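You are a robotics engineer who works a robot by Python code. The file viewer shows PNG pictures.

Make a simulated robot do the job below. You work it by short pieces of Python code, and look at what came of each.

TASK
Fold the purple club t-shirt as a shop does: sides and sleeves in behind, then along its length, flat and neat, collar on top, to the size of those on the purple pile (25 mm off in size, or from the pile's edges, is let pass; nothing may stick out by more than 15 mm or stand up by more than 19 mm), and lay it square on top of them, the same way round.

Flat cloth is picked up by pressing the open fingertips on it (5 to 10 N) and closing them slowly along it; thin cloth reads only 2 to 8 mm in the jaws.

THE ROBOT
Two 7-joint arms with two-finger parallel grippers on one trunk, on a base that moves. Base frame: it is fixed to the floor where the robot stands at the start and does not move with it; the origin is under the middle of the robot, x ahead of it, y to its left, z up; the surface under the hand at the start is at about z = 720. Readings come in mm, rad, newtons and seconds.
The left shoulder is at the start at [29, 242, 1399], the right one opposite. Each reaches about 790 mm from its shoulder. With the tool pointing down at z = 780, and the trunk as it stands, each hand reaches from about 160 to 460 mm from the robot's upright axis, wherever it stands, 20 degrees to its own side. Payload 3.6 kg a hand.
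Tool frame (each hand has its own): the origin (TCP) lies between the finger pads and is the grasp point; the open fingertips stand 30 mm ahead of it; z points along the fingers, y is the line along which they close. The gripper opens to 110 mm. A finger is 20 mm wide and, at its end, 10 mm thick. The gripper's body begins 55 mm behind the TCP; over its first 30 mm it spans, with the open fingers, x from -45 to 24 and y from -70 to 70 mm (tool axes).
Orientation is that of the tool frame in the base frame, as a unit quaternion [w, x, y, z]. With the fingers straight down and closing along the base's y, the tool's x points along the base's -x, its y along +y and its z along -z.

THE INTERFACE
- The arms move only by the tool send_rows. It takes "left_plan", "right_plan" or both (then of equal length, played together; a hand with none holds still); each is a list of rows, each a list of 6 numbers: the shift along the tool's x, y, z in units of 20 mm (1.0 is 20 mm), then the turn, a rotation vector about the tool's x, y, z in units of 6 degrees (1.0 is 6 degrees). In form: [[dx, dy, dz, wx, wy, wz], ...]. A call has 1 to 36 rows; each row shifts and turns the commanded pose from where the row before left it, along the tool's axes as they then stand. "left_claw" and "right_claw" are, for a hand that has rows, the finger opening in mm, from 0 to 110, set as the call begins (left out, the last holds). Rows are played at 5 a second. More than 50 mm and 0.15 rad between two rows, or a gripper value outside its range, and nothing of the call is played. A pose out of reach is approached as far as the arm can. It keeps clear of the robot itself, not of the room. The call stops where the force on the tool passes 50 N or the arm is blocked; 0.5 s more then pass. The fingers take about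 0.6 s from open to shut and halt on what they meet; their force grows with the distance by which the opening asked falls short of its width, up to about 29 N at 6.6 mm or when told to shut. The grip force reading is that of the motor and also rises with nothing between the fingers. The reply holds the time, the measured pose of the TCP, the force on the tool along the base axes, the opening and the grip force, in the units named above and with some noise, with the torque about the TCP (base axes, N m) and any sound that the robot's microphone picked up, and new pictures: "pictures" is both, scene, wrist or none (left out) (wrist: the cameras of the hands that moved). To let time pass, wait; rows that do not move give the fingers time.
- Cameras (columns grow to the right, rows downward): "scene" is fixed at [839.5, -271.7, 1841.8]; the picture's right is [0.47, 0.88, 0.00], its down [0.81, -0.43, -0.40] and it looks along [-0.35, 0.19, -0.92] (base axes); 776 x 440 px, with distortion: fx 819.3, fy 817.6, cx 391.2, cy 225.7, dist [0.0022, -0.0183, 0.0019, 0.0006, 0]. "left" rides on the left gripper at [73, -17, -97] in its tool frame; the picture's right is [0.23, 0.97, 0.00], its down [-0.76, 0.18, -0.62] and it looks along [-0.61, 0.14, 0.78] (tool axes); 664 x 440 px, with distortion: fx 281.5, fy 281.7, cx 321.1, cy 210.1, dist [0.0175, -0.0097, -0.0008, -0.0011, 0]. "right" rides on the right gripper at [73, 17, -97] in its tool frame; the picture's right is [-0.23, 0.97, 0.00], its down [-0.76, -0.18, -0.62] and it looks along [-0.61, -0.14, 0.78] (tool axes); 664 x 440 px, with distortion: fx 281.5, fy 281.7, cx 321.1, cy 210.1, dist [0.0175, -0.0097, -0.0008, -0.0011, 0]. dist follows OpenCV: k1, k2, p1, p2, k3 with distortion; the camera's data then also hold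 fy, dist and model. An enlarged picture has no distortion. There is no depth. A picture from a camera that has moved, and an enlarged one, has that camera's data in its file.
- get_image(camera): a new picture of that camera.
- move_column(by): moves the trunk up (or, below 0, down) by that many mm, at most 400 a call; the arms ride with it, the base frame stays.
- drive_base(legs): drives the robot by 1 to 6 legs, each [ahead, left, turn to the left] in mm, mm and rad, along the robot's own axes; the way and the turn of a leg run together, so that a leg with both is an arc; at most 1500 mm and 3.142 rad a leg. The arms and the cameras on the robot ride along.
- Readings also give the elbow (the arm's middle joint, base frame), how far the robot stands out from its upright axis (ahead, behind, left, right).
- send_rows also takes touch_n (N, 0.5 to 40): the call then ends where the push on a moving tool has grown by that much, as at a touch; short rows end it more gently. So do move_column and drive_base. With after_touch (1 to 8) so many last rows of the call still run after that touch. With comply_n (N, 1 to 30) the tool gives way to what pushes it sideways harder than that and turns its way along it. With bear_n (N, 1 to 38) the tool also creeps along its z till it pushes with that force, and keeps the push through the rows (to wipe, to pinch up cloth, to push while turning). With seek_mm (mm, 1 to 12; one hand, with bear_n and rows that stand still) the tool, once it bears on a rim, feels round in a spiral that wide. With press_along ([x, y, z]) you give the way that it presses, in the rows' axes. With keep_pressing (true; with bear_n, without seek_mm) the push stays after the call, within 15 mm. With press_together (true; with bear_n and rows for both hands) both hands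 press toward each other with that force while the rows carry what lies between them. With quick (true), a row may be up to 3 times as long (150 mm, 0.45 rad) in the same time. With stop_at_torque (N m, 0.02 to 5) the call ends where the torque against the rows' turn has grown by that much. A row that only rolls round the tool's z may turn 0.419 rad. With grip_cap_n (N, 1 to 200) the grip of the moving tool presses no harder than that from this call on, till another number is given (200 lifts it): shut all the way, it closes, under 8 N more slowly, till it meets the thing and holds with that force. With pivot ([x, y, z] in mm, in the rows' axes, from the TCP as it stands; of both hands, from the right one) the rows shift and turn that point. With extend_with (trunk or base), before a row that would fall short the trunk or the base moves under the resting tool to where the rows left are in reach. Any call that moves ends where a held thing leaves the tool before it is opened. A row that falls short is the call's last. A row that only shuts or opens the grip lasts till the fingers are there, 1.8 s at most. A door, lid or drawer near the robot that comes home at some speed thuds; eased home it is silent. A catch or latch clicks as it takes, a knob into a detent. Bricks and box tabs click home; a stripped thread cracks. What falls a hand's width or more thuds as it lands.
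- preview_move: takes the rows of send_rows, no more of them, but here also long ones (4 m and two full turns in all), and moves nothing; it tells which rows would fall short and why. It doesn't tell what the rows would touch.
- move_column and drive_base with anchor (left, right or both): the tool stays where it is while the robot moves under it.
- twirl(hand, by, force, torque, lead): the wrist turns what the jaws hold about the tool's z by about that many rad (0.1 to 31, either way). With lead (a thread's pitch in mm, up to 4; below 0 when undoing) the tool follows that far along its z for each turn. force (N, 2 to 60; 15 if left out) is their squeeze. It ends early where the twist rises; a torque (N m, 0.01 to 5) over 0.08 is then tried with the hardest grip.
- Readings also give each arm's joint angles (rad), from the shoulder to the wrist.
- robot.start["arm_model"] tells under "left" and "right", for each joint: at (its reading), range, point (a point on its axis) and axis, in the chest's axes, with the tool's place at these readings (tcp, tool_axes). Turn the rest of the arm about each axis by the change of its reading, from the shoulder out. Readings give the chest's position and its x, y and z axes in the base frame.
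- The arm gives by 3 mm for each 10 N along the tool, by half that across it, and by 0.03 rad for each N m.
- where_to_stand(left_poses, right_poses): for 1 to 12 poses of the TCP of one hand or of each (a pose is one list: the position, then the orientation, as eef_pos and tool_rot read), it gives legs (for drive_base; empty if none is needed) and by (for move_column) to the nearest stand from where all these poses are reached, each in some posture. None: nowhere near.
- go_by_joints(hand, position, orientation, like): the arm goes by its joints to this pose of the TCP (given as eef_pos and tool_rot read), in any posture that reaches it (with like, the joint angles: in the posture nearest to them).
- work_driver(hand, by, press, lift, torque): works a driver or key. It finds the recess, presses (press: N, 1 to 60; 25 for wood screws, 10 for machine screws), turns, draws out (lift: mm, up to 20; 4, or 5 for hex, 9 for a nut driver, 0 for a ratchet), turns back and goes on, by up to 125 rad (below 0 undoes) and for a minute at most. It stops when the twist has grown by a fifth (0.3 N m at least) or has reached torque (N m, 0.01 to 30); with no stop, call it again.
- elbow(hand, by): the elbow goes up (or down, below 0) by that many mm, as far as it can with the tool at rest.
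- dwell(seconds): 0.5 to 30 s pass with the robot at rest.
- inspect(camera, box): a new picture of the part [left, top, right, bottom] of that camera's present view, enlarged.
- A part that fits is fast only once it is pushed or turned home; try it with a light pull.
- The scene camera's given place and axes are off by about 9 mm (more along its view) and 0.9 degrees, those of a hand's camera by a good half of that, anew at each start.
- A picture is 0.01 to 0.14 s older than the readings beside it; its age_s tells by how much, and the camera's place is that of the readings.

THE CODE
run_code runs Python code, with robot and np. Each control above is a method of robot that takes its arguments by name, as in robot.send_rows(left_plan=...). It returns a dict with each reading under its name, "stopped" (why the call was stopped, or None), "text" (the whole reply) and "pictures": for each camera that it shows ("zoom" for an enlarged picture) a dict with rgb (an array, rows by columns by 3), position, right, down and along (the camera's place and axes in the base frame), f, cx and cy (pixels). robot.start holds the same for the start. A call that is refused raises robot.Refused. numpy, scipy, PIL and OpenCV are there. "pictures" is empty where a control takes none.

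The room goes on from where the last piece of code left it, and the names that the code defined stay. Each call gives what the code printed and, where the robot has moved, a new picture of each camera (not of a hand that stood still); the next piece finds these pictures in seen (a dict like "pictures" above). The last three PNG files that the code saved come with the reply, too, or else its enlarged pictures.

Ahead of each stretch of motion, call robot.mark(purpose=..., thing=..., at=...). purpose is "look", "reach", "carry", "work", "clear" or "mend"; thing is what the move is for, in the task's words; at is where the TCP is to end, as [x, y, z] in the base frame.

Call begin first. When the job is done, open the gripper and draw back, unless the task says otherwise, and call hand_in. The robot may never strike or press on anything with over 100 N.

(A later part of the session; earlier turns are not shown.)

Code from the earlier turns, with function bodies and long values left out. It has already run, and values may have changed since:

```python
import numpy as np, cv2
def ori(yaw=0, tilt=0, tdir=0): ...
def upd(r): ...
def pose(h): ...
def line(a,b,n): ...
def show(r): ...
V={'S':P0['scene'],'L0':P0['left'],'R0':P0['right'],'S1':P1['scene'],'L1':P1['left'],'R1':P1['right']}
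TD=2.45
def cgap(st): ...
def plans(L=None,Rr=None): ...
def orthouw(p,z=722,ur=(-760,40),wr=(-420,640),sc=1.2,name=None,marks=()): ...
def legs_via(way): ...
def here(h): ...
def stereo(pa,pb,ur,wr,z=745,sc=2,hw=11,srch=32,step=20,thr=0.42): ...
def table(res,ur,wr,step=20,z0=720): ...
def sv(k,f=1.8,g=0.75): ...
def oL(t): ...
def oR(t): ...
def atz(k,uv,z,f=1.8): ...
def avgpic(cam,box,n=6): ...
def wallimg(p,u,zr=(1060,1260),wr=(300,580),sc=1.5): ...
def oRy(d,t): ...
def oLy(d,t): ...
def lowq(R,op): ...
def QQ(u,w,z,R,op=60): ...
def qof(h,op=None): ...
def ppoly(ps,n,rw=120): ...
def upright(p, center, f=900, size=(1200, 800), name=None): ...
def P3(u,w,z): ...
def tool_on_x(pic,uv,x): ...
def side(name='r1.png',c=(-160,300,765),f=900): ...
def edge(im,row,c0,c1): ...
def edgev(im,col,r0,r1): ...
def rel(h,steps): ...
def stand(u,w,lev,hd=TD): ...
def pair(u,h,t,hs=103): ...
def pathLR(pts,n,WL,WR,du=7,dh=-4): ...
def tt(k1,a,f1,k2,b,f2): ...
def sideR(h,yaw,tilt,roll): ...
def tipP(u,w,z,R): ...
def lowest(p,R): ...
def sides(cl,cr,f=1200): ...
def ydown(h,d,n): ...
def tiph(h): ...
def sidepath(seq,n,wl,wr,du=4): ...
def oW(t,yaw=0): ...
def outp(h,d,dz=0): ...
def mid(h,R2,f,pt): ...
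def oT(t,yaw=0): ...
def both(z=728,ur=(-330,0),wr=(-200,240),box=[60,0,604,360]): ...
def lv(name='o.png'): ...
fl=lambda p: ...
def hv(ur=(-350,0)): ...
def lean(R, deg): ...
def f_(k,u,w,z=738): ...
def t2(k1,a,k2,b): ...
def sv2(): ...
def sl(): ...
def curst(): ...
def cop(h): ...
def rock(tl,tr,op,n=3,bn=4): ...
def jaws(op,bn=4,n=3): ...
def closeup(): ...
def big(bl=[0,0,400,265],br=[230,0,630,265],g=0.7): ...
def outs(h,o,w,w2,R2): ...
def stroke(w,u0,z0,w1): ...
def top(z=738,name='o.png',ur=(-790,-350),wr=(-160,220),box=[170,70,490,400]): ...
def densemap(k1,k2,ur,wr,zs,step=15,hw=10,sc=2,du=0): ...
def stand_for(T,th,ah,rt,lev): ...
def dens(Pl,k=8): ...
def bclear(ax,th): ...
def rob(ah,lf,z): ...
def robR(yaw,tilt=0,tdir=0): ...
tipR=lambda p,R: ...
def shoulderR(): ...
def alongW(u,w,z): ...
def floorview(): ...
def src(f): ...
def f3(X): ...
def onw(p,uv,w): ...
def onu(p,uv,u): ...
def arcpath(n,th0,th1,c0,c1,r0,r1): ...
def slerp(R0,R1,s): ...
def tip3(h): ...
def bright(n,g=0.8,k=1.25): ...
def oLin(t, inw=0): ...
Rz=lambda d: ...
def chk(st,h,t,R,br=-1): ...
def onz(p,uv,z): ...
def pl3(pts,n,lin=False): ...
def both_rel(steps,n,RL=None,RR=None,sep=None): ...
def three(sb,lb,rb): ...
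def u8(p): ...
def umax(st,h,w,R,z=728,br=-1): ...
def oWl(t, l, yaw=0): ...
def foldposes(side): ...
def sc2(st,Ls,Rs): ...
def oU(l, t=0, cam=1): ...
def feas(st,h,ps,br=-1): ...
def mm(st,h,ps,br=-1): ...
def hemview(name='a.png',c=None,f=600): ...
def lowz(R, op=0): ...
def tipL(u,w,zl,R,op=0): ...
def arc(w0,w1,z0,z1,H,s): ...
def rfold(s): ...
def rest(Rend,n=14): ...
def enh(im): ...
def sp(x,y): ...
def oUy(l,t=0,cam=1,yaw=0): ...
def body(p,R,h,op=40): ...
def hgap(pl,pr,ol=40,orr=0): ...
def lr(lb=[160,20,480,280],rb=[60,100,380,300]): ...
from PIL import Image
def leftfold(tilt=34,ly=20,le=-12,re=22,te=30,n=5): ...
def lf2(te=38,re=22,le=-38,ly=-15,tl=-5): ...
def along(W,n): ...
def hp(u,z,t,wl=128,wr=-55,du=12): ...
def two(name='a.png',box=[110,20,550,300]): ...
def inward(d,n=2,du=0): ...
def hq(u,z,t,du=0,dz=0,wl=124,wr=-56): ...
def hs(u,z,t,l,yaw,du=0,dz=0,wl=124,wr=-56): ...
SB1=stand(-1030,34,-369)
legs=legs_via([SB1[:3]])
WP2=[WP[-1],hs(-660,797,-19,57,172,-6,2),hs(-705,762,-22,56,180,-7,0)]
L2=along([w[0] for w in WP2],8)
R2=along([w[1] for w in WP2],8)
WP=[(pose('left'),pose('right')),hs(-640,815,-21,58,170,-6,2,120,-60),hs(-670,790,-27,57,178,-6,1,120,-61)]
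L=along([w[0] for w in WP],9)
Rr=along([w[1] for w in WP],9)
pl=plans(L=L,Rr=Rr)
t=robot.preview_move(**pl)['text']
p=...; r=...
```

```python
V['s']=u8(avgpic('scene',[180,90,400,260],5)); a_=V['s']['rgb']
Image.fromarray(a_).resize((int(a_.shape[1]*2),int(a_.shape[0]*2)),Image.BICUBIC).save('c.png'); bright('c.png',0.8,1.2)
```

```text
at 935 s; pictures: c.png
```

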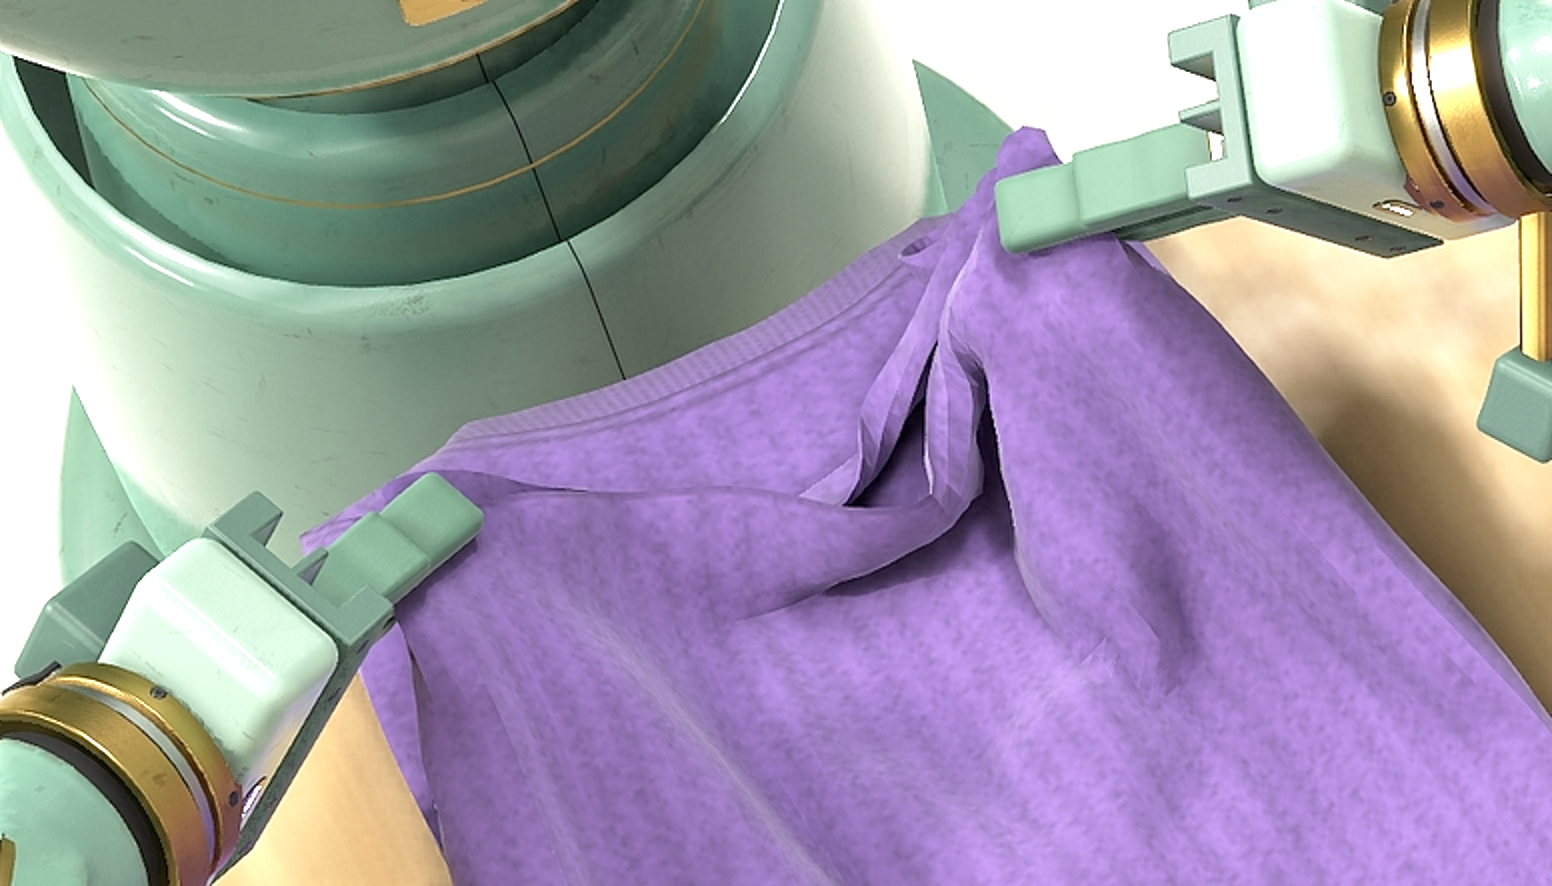

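```python
e=hs(-672,792,-27,57,178,-6,1,140,-81)
L=line(pose('left'),e[0],5); Rr=line(pose('right'),e[1],5)
r=robot.send_rows(**plans(L=L,Rr=Rr)); upd(r); show(r)
V['s']=u8(avgpic('scene',[180,90,400,260],4)); a_=V['s']['rgb']
Image.fromarray(a_).resize((int(a_.shape[1]*2),int(a_.shape[0]*2)),Image.BICUBIC).save('b.png'); bright('b.png',0.8,1.2)
p=avgpic('scene',[140,70,560,440],4)
orthouw(u8(p),745,(-790,-300),(-200,280),2.0,'c.png'); bright('c.png')
```

```text
t 936.4 stopped: None
left [262.5 -37.7 807.7] z [-0.42 -0.77 -0.48] y [ 0.05 -0.55  0.83] F [-0.5, 0.4, -0.4] open 4.5 grip 28.9 elbow [136.0, 305.0, 850.1] q [0.84, 0.894, -0.714, 2.124, 2.525, -1.663, -1.955]
right [ 280.4 -302.7  806.9] z [-0.49  0.73 -0.48] y [-0.01 -0.55 -0.83] F [0.4, 1.4, -0.6] open 4.5 grip 29.1 elbow [157.1, -612.1, 806.1] q [0.665, 0.742, -0.428, 2.093, 2.588, -1.981, -1.751]
base [-100.4, -174.2, 0.043] chest [15.9, -173.9, 1028.7] [0.9454, 0.0408, -0.3233] travel [-142.0, 621.0] out [520.0, 320.0, 550.0, 520.0]
["left joints allow a turn about the tool's z of: [1.745, -5.585]", "right joints allow a turn about the tool's z of: [5.585, -1.745]"]
at 937 s; pictures: scene, right, left, b.png, c.png
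```

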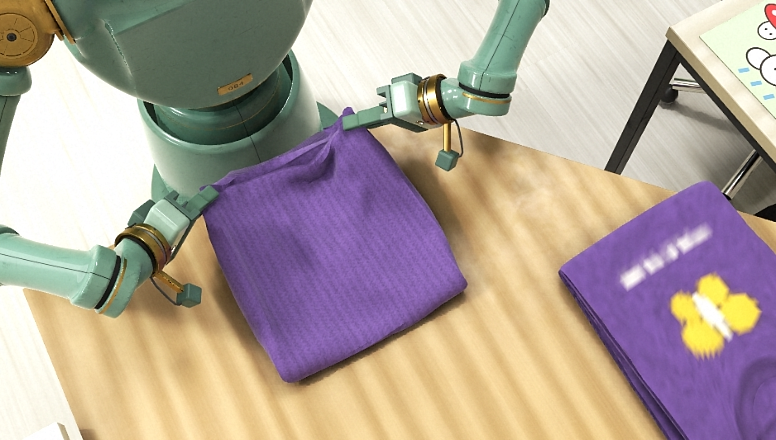

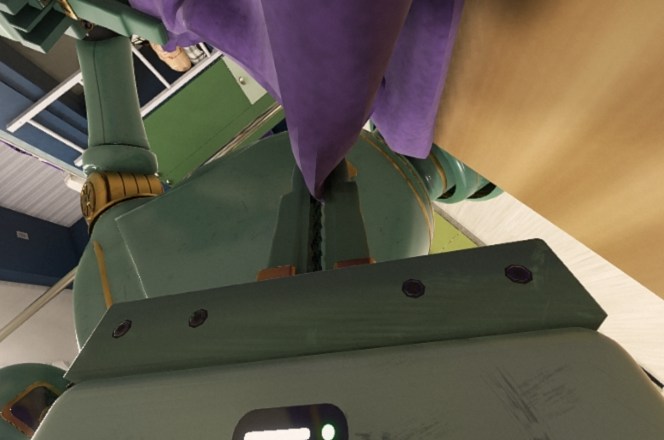

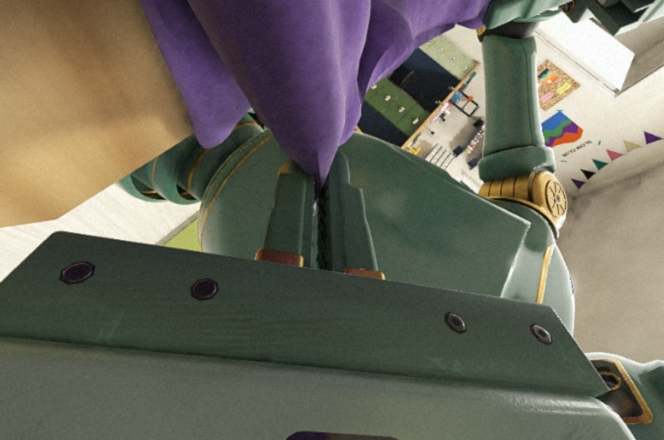

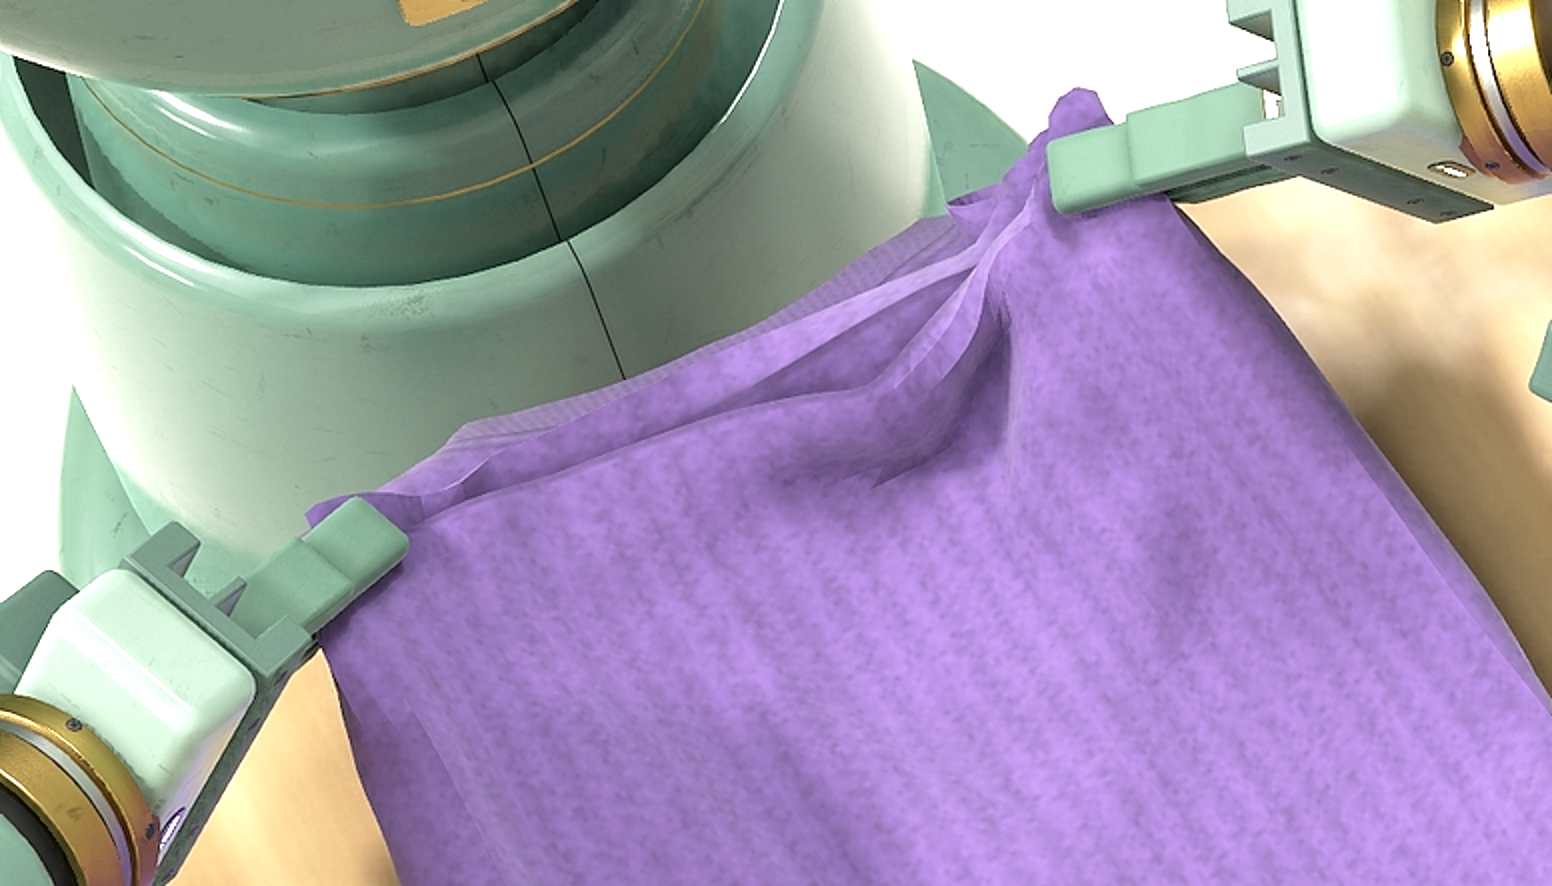

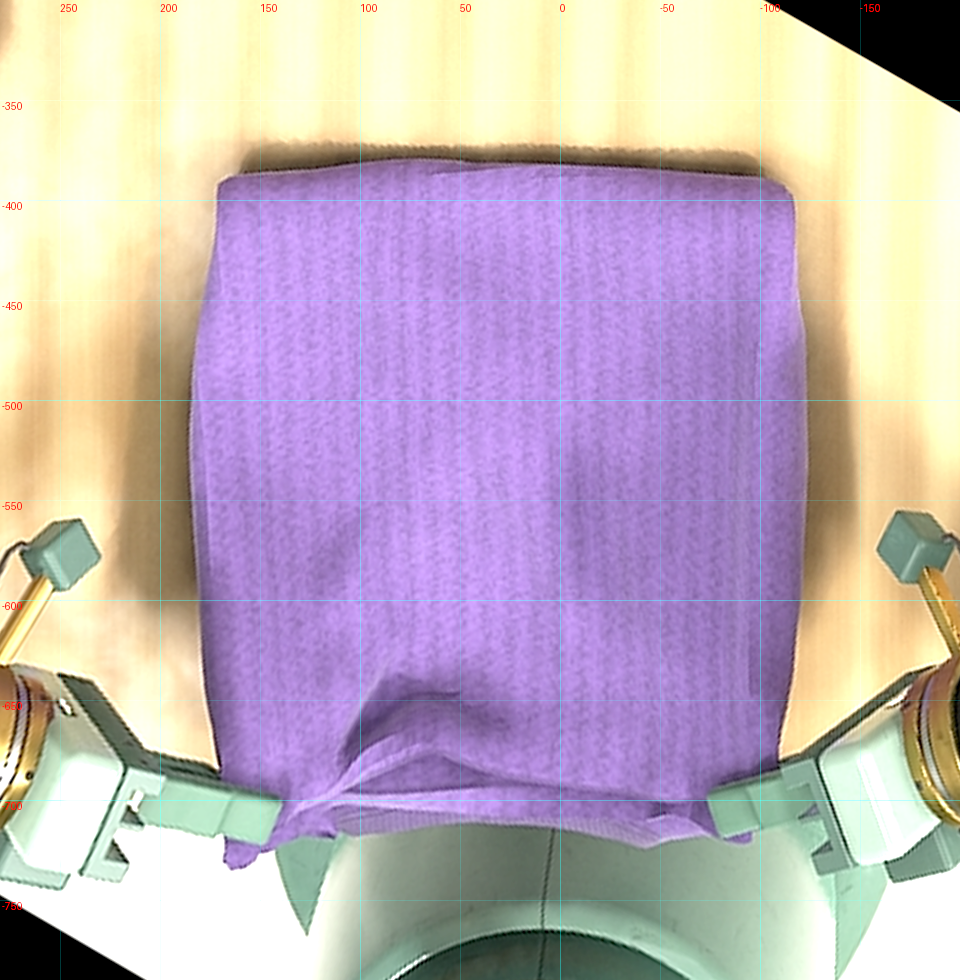

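```python
WP=[(pose('left'),pose('right')),hs(-615,850,-16,58,160,-5,3,139,-78),hs(-555,905,-11,58,143,-4,4,139,-76),hs(-500,955,-6,58,125,-3,5,140,-75),hs(-448,992,-1,57,108,-2,7,141,-74),hs(-395,1018,5,55,90,0,8,141,-73)]
L=along([w[0] for w in WP],20); Rr=along([w[1] for w in WP],20)
pl=plans(L=L,Rr=Rr); t=robot.preview_move(**pl)['text']; print(t[:400])
if 'every row' in t:
    robot.mark(purpose='mend',thing="lower half of the purple t-shirt, too wide",at=[float(x) for x in hq(-77,735,39)[1][0]])
    r=robot.send_rows(**pl); upd(r); show(r); two(box=[0,0,664,330])
    V['s']=u8(avgpic('scene',[180,100,560,440],3)); a_=V['s']['rgb']
    Image.fromarray(a_).resize((int(a_.shape[1]*1.6),int(a_.shape[0]*1.6)),Image.BICUBIC).save('c.png'); bright('c.png',0.85,1.15)
```

```text
every row is in reach
t 941.6 stopped: None
left [ 529.8  -21.8 1043.3] z [ 0.12 -0.81 -0.57] y [0.99 0.11 0.05] F [-0.2, -0.2, -0.8] open 4.5 grip 28.7 elbow [276.1, 253.8, 1024.9] q [1.852, 0.674, -1.047, 1.363, 2.557, -1.585, -0.332]
right [ 540.4 -283.2 1035.6] z [ 0.05  0.82 -0.58] y [-1.    0.03 -0.05] F [-0.2, 2.0, -1.1] open 4.5 grip 28.8 elbow [317.1, -566.9, 996.9] q [1.731, 0.623, -0.85, 1.375, 2.468, -1.712, -0.232]
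base [-100.4, -174.2, 0.043] chest [16.1, -173.8, 1028.8] [0.9454, 0.0407, -0.3233] travel [-142.0, 621.0] out [690.0, 320.0, 500.0, 480.0]
["left joints allow a turn about the tool's z of: [3.491, -3.491]", "right joints allow a turn about the tool's z of: [3.665, -3.491]"]
at 942 s; pictures: scene, right, left, a.png, c.png
```

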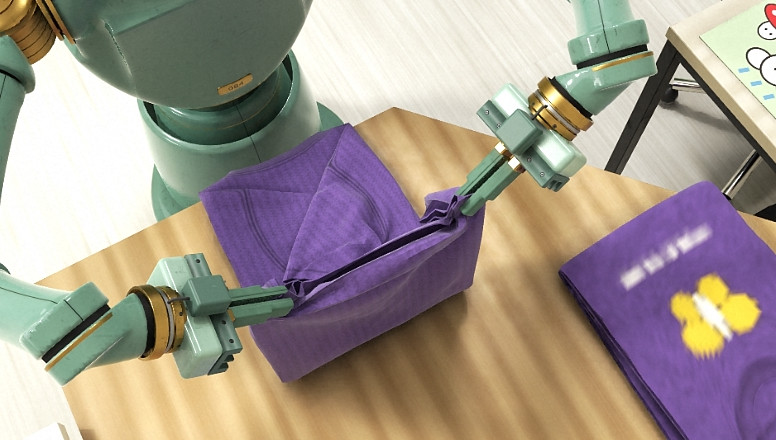

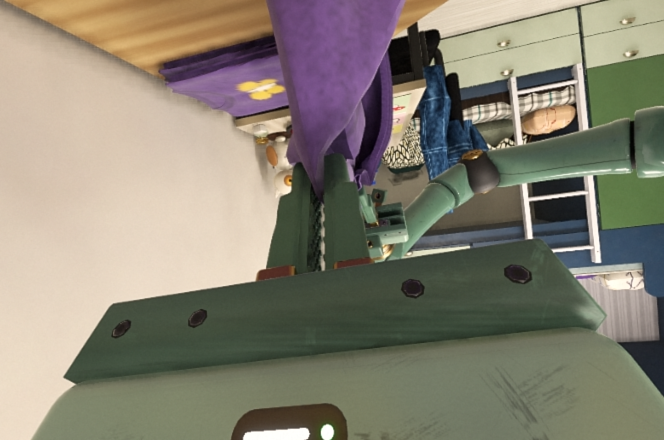

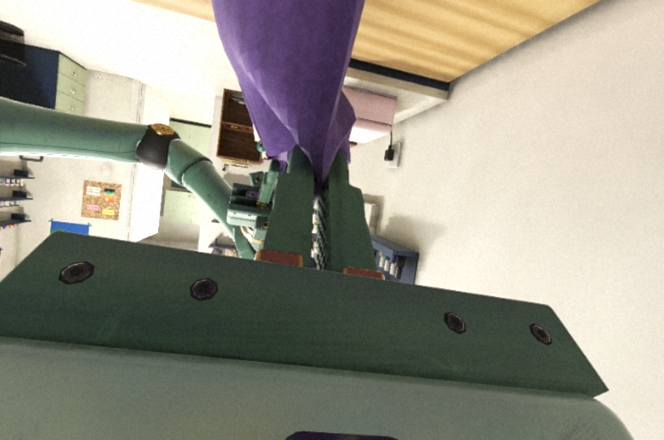

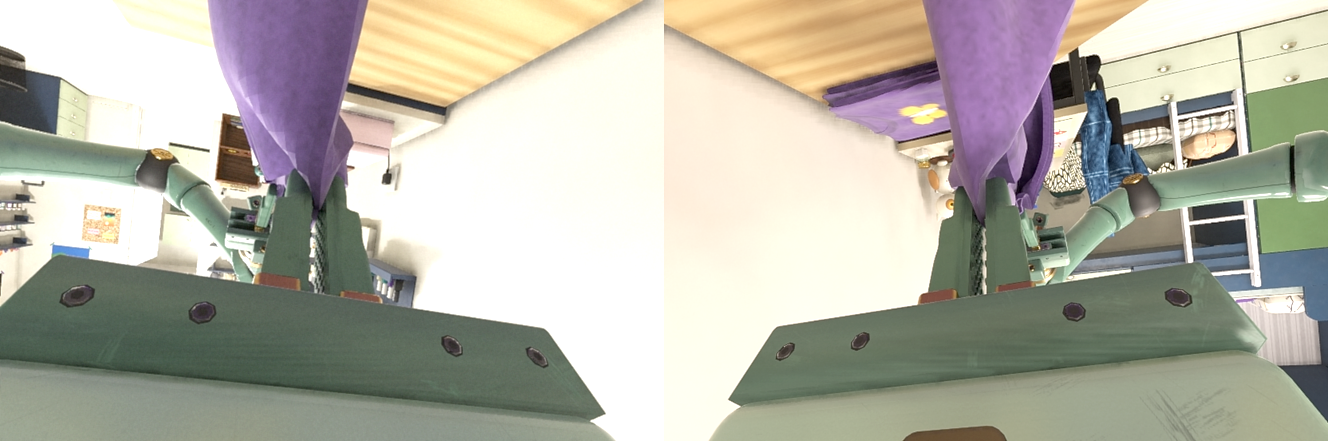

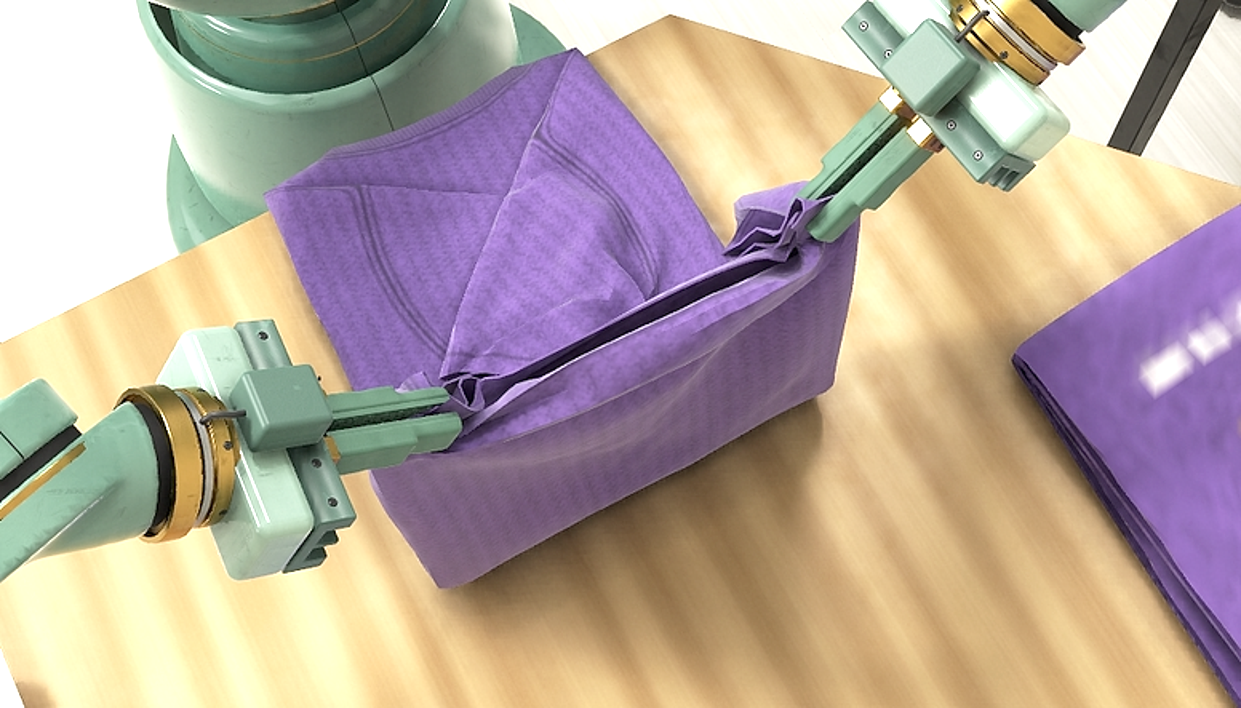

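```python
legs=legs_via([stand(-913,35,-369)[:3]]); print(legs)
r=robot.drive_base(legs=legs,anchor='both'); upd(r); print(r['stopped'],tip3('left'),tip3('right'),curst(),cgap(curst()))
WP=[(pose('left'),pose('right')),hs(-335,985,13,47,68,2,7,140,-72),hs(-275,940,22,36,45,4,5,139,-71),hs(-215,882,31,24,22,5,4,138,-70),hs(-155,822,37,14,6,5,3,137,-69),hs(-110,775,39,10,0,6,1,136,-68),hs(-80,748,39,8,0,6,0,136,-68)]
L=along([w[0] for w in WP],28); Rr=along([w[1] for w in WP],28)
pl=plans(L=L,Rr=Rr); t=robot.preview_move(**pl)['text']; print(t[:400], np.linalg.norm(np.array(pl['left_plan'])[:,3:],axis=1).max())
if 'every row' in t:
    r=robot.send_rows(**pl); upd(r); show(r); two(box=[0,0,664,330])
    p=avgpic('scene',[140,70,600,440],4)
    orthouw(u8(p),732,(-790,-100),(-200,330),1.6,'c.png'); bright('c.png')
```

```text
chest gaps [143, 130, 118, 106, 94, 82, 70, 58, 46, 34]
[[120.29509464917898, -5.922645723187064, -0.00023943332613891866]]
None [-394.72176483  139.78790715 1026.23311348] [-395.57125384  -72.77689779 1017.83244002] (17.8, -177.0, np.float64(2.3491269600363753), -370.9000000000001) 36.32257973037602
every row is in reach 1.0046243369544705
t 952.2 stopped: None
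left [834.5 -36.3 771. ] z [ 0.63 -0.08 -0.77] y [-0.04  0.99 -0.14] F [-0.2, 0.0, -0.3] open 4.5 grip 29.3 elbow [451.0, 92.9, 961.0] q [1.696, 0.134, -1.511, 0.681, 1.332, -0.939, 1.002]
right [ 837.8 -246.8  770.8] z [ 0.63  0.13 -0.77] y [-0.04  0.99  0.14] F [-0.9, -0.1, 0.1] open 4.5 grip 29.1 elbow [467.0, -414.0, 944.1] q [1.621, 0.124, -1.302, 0.721, 1.164, -1.038, 1.026]
base [17.6, -177.0, 0.041] chest [136.2, -175.0, 1029.0] [0.9456, 0.0384, -0.3232] travel [-142.0, 622.0] out [850.0, 310.0, 320.0, 320.0]
["left joints allow a turn about the tool's z of: [4.014, -1.92]", "right joints allow a turn about the tool's z of: [2.094, -4.014]"]
at 952 s; pictures: scene, right, left, a.png, c.png
```

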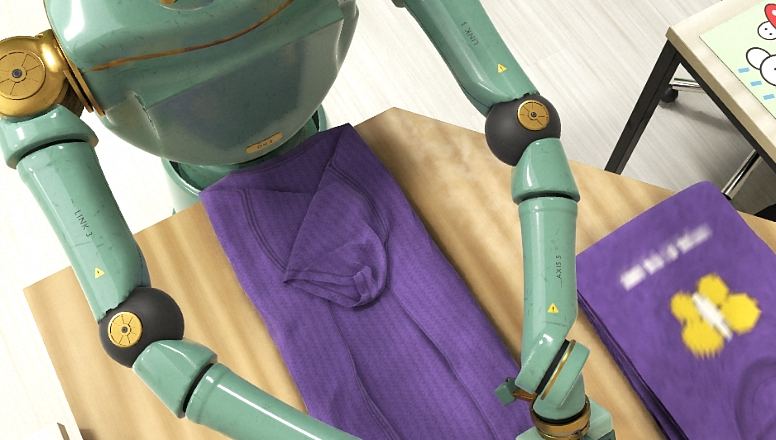

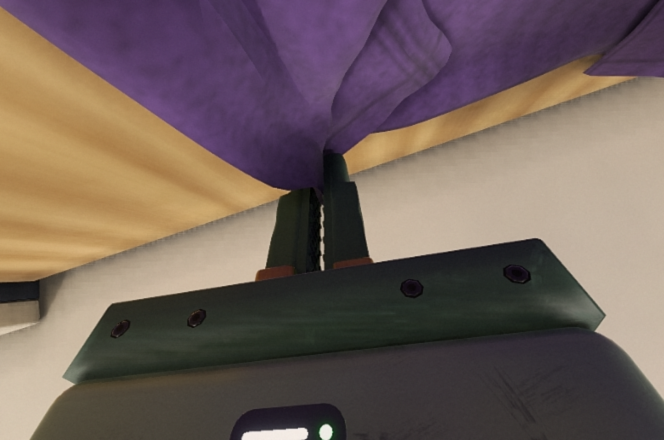

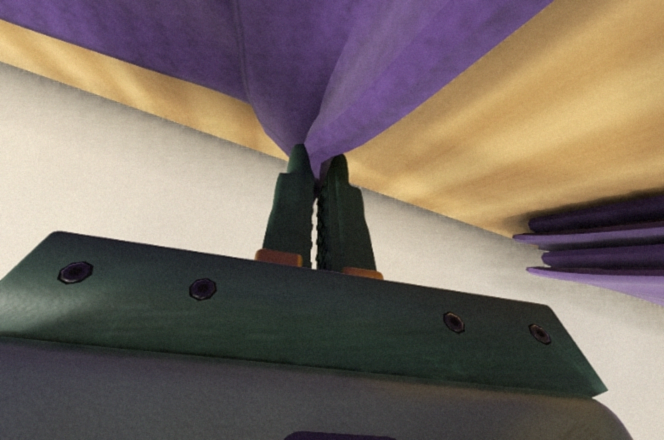

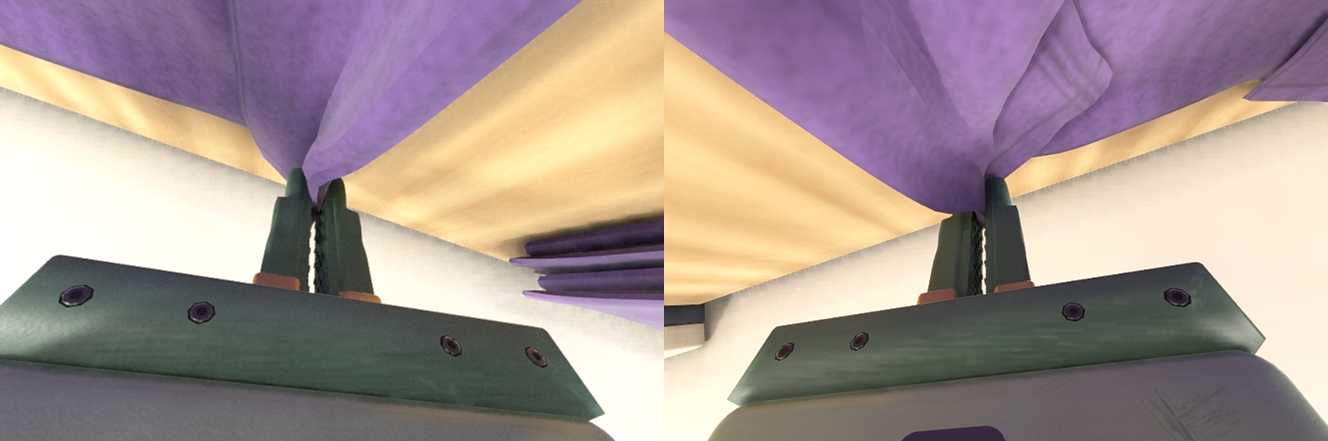

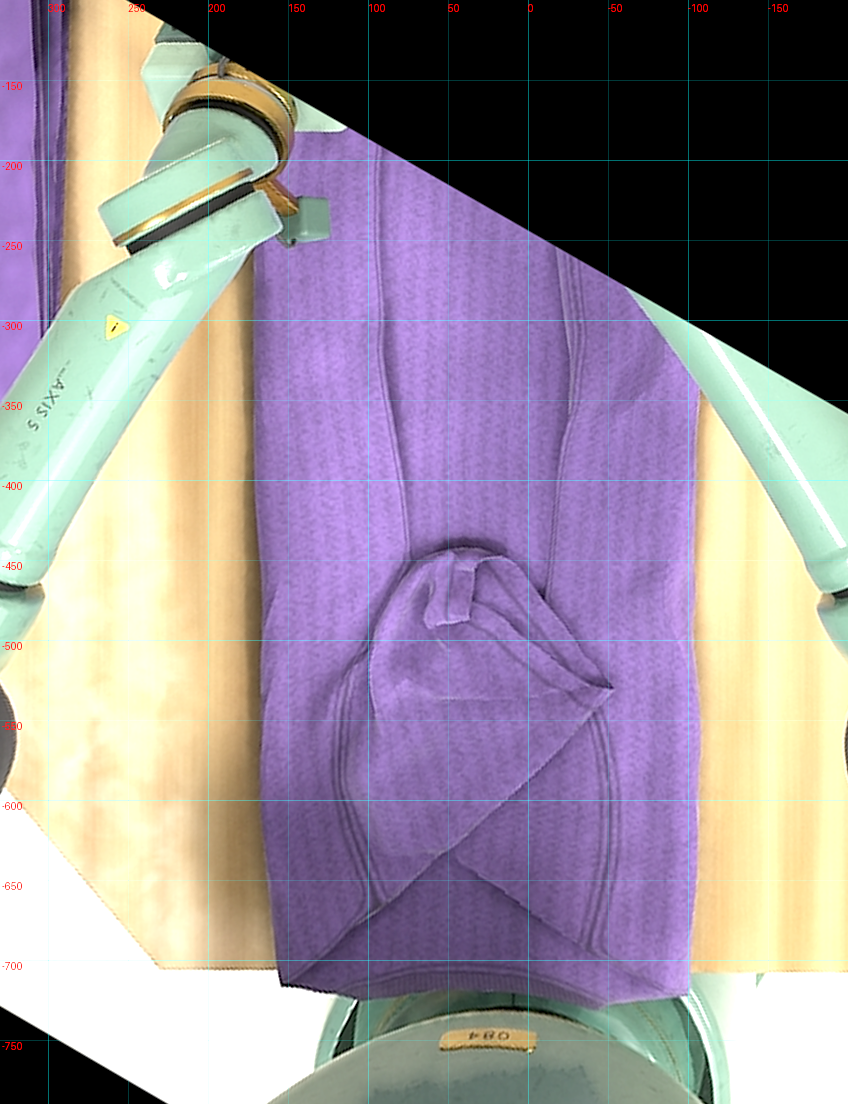

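```python
e=hs(-76,736,39,5,0,6,-1,136,-68)
r=robot.send_rows(**plans(L=line(pose('left'),e[0],3),Rr=line(pose('right'),e[1],3))); upd(r); print(r['stopped'],r['left_wrist_force'],r['right_wrist_force'])
WP=[(pose('left'),pose('right')),hs(-76,737,39,5,0,6,-1,146,-78),hs(-85,775,38,5,0,6,0,150,-82),hs(-170,860,25,5,0,0,0,150,-82)]
L=along([w[0] for w in WP],13); Rr=along([w[1] for w in WP],13)
pl=plans(L=L,Rr=Rr); t=robot.preview_move(**pl)['text']; print(t[:300])
if 'every row' in t:
    robot.mark(purpose='clear',thing="hem of the purple t-shirt",at=[float(x) for x in Rr[-1][0]])
    r=robot.send_rows(left_claw=36,right_claw=36,**pl); upd(r); show(r)
    V['r']=u8(avgpic('right',[0,0,664,300],4)); V['l']=u8(avgpic('left',[0,0,664,300],4))
    orthouw(V['r'],732,(-320,20),(-160,220),2.6,'a.png'); bright('a.png',0.8,1.2)
    orthouw(V['l'],732,(-320,20),(-160,220),2.6,'b.png'); bright('b.png',0.8,1.2)
```

```text
None [-0.3, 0.2, 1.0] [-0.6, -0.2, 2.4]
every row is in reach
t 956.6 stopped: None
left [745.4 -26.2 886.4] z [ 0.42 -0.06 -0.9 ] y [-0.05  1.   -0.09] F [0.1, 0.3, -0.3] open 36.5 grip 0.0 elbow [440.9, 169.1, 1034.0] q [1.932, 0.382, -1.501, 1.211, 1.756, -1.553, 1.337]
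right [ 756.  -262.6  885.5] z [ 0.42  0.09 -0.9 ] y [-0.05  1.    0.08] F [-0.1, -0.1, -0.1] open 36.5 grip 0.0 elbow [471.0, -476.9, 999.2] q [1.796, 0.325, -1.253, 1.192, 1.63, -1.726, 1.356]
base [17.7, -177.0, 0.041] chest [136.6, -174.9, 1028.4] [0.9453, 0.0384, -0.3241] travel [-142.0, 622.0] out [750.0, 310.0, 400.0, 390.0]
["left joints allow a turn about the tool's z of: [4.363, -1.745]", "right joints allow a turn about the tool's z of: [1.571, -4.363]"]
at 957 s; pictures: scene, right, left, a.png, b.png
```

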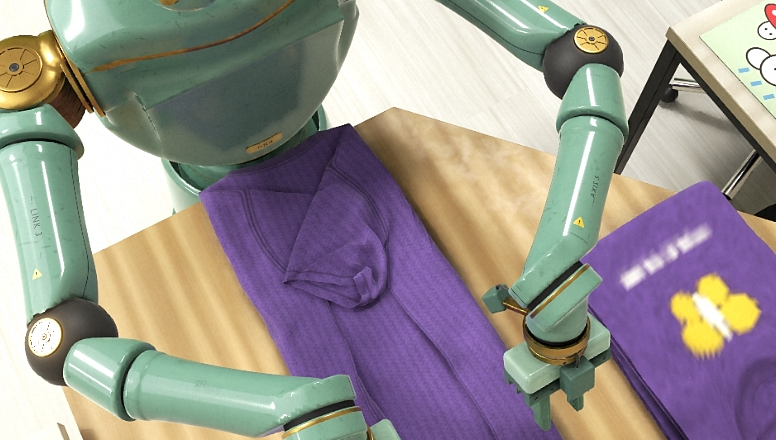

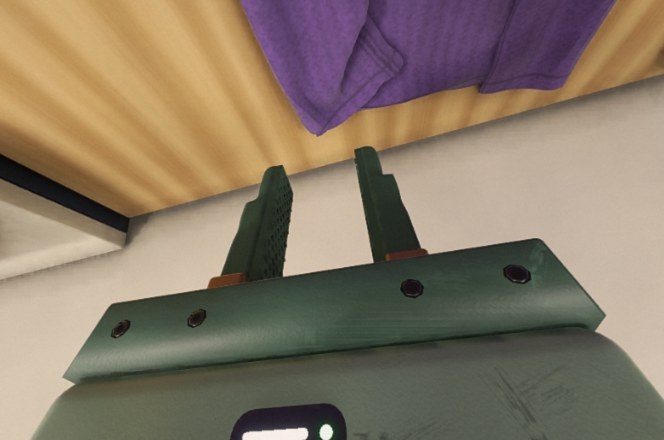

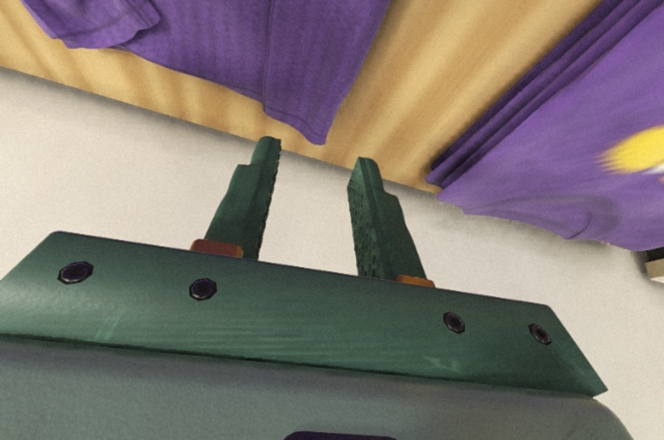

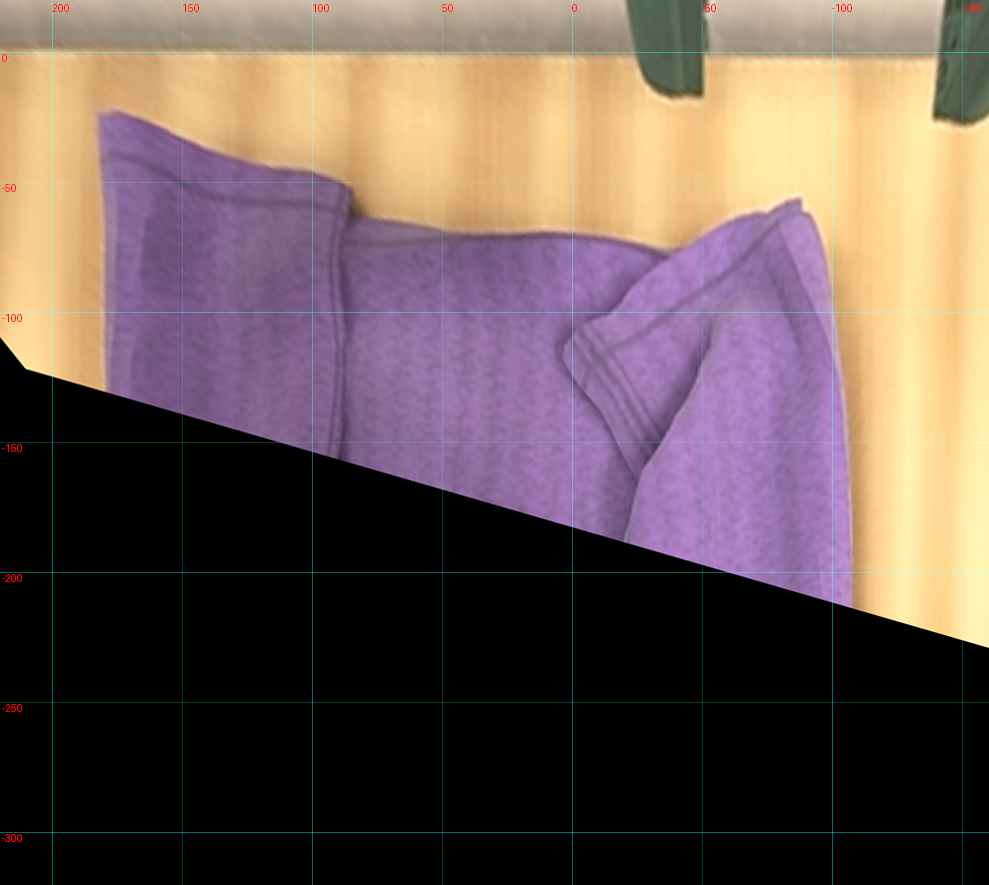

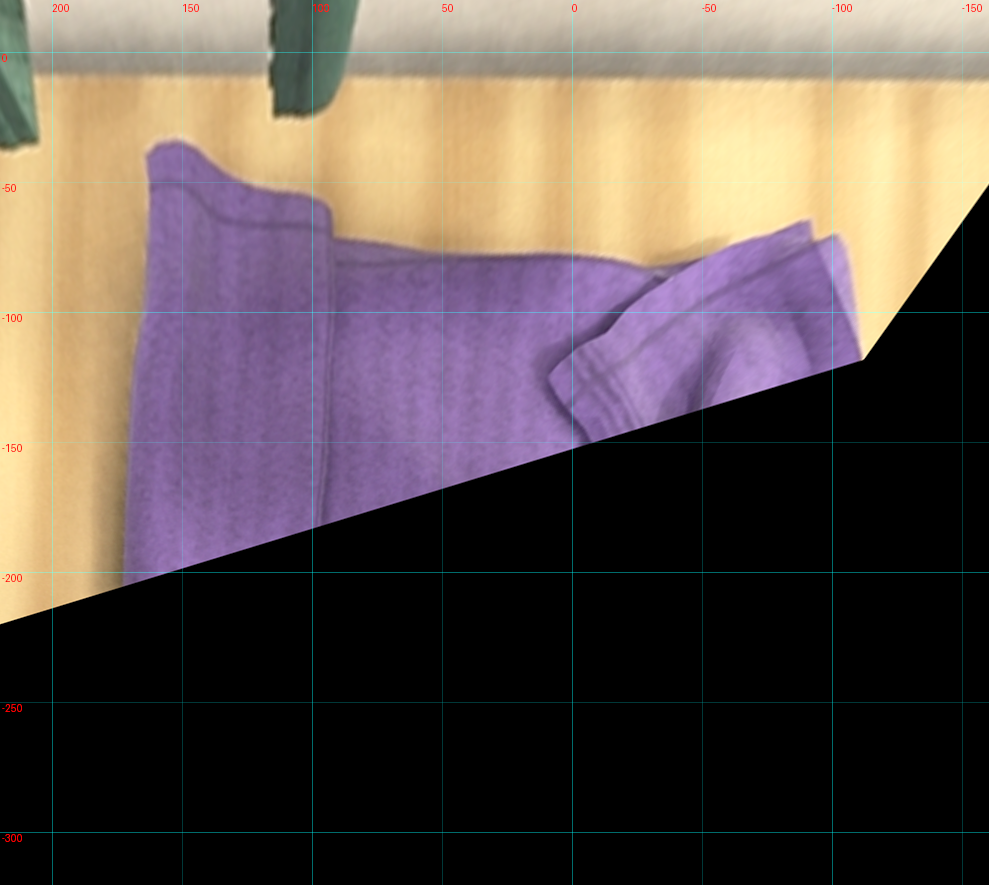

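```python
RRa=ori(TD+24,33,TD+24); RLa=oWl(4,0,0)
L=ppoly([pose('left'),tipL(-290,110,830,oW(10),38),tipL(-340,90,765,RLa,38),tipL(-340,90,727,RLa,38)],14)
Rr=ppoly([pose('right'),tipL(-140,-35,810,slerp(pose('right')[1],RRa,0.7),38),tipL(-120,-8,760,RRa,38),tipL(-118,-7,729,RRa,38)],14)
L2=ppoly([L[-1],tipL(-340,84,738,RLa,0),tipL(-340,65,738,RLa,0)],8); R2=ppoly([Rr[-1],tipL(-110,-5,748,RRa,0),tipL(-76,-4,744,oWl(38,5,0),0)],8)
t=robot.preview_move(**plans(L=L+L2,Rr=Rr+R2))['text']; print(t[:400], min(hgap(x,y,38,38) for x,y in zip(L+L2,Rr+R2)))
if 'every row' in t:
    robot.mark(purpose='mend',thing="side flaps of the purple t-shirt",at=[float(x) for x in R2[-1][0]])
    r=robot.send_rows(left_claw=38,right_claw=38,**plans(L=L,Rr=Rr)); upd(r); print(r['left_wrist_force'],r['right_wrist_force'],r['stopped'])
    two('b.png')
    r=robot.send_rows(left_plan=[[0]*6]*5,right_plan=[[0]*6]*5,left_claw=0,right_claw=0,grip_cap_n=25); upd(r); show(r); two()
```

```text
right hand would fall short: row 22 (row 22: the arm is stretched; short by 4.0 mm and 0.035 rad; the last pose is in reach with the trunk moved by -100.0 mm; with extend_with the robot looks for a place from which the rows are in reach) 36.94444472311317
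at 957 s; pictures: scene
```

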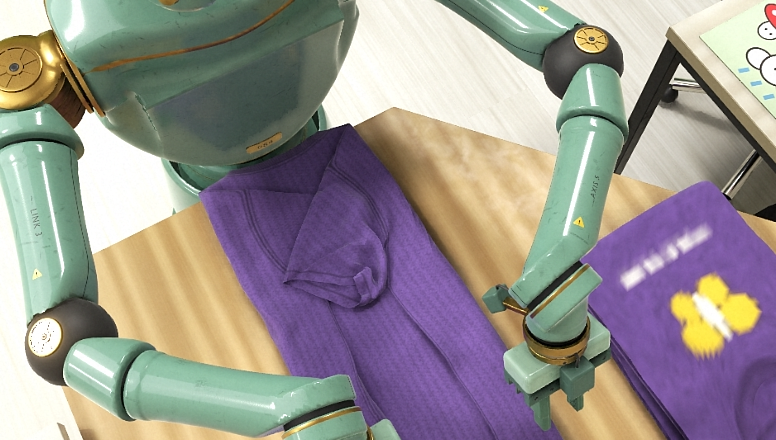

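```python
RRe=oWl(41,11,0)
L=ppoly([pose('left'),tipL(-300,115,830,oW(10),38),tipL(-350,89,765,RLa,38),tipL(-350,89,727,RLa,38)],14)
L2=ppoly([L[-1],tipL(-350,83,738,RLa,0),tipL(-350,65,738,RLa,0)],8); R2=ppoly([Rr[-1],tipL(-110,-5,748,RRa,0),tipL(-76,-4,744,RRe,0)],8)
t=robot.preview_move(**plans(L=L+L2,Rr=Rr+R2))['text']; print(t[:400], min(hgap(x,y,38,38) for x,y in zip(L+L2,Rr+R2)))
if 'every row' in t:
    robot.mark(purpose='mend',thing="side flaps of the purple t-shirt",at=[float(x) for x in R2[-1][0]])
    r=robot.send_rows(left_claw=38,right_claw=38,**plans(L=L,Rr=Rr)); upd(r); print(r['left_wrist_force'],r['right_wrist_force'],r['stopped'])
    two('b.png')
    r=robot.send_rows(left_plan=[[0]*6]*5,right_plan=[[0]*6]*5,left_claw=0,right_claw=0,grip_cap_n=25); upd(r); show(r); two()
```

```text
every row is in reach 45.670124459518476
[-0.1, 0.2, -0.3] [0.0, 0.0, -0.2] None
t 961.9 stopped: None
left [578.2 -96.8 758. ] z [ 0.07  0.01 -1.  ] y [-0.04  1.    0.  ] F [0.0, 0.4, -0.2] open 1.8 grip 23.5 elbow [443.0, 159.9, 998.8] q [1.834, 0.353, -1.721, 1.613, 1.936, -1.656, 1.784]
right [ 800.4 -189.4  759.3] z [ 0.48  0.25 -0.84] y [-0.45  0.89  0.01] F [-0.1, 0.1, 0.0] open 2.1 grip 24.9 elbow [464.8, -392.0, 939.2] q [1.597, 0.052, -1.23, 0.719, 1.328, -1.161, 0.553]
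base [17.6, -177.0, 0.041] chest [136.3, -174.9, 1028.9] [0.9455, 0.0384, -0.3234] travel [-142.0, 622.0] out [800.0, 310.0, 390.0, 300.0]
["left joints allow a turn about the tool's z of: [5.061, -1.745]", "right joints allow a turn about the tool's z of: [2.443, -3.491]"]
at 963 s; pictures: scene, right, left, b.png, a.png
```

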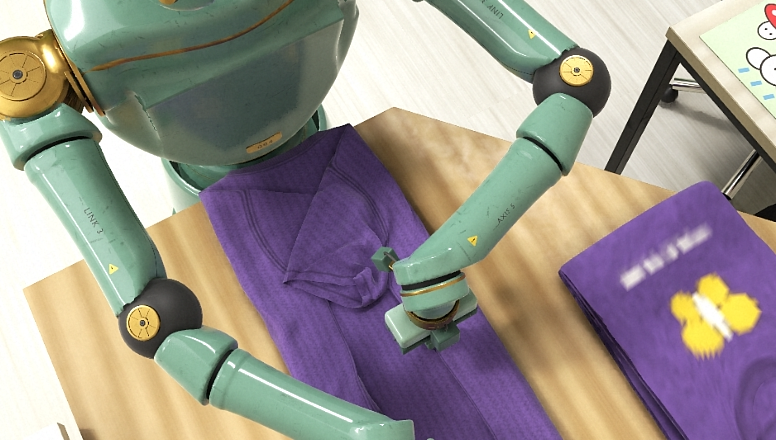

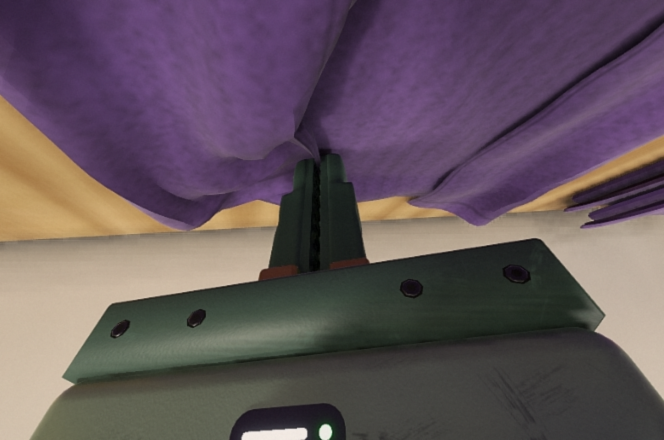

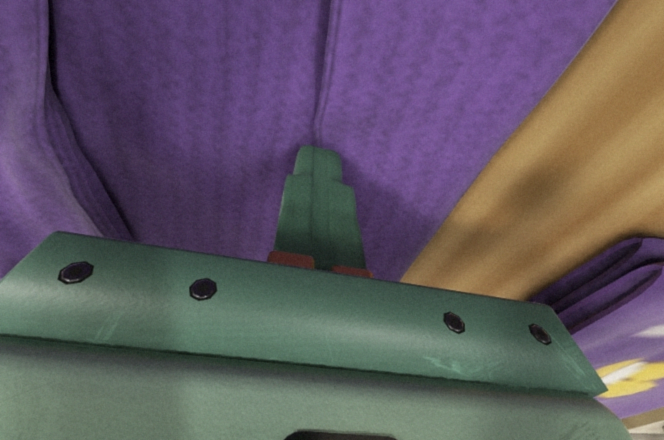

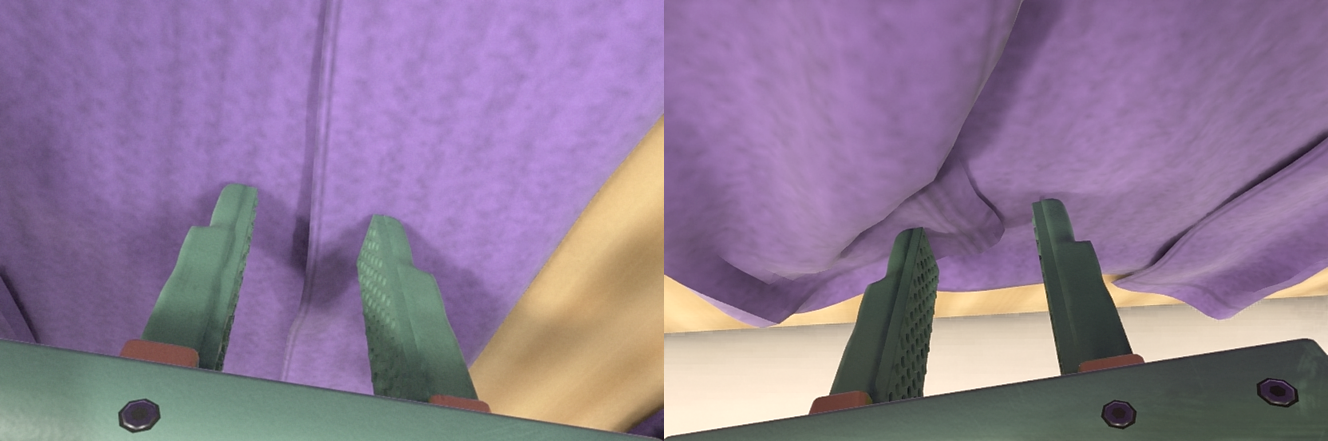

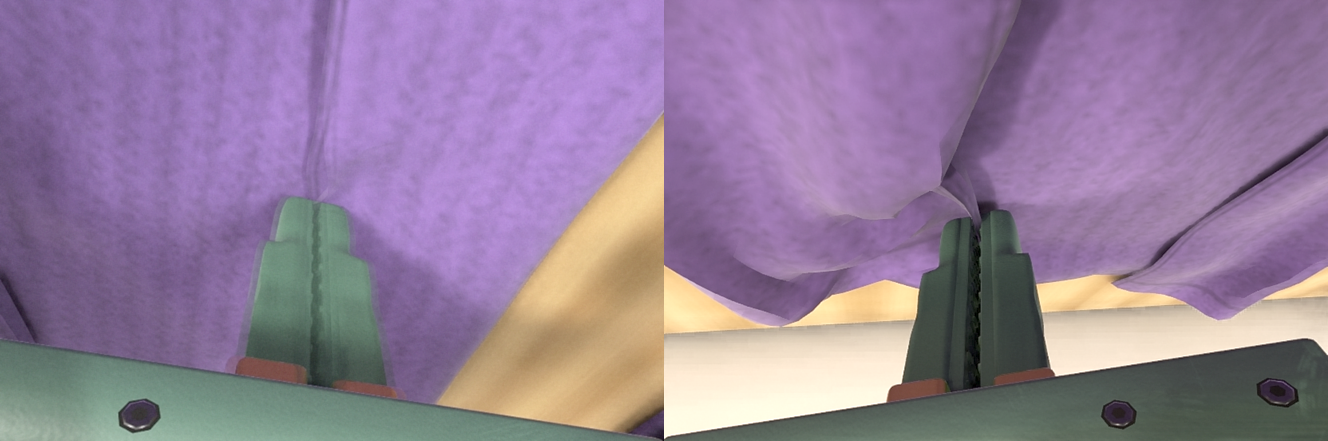

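```python
r=robot.get_image(camera='left'); print(r['text'][:400]); print([k for k in r.keys()])
```

```text
taken
['stopped', 'text', 'taken', 'pictures']
at 963 s; pictures: none, as the robot has not moved
```

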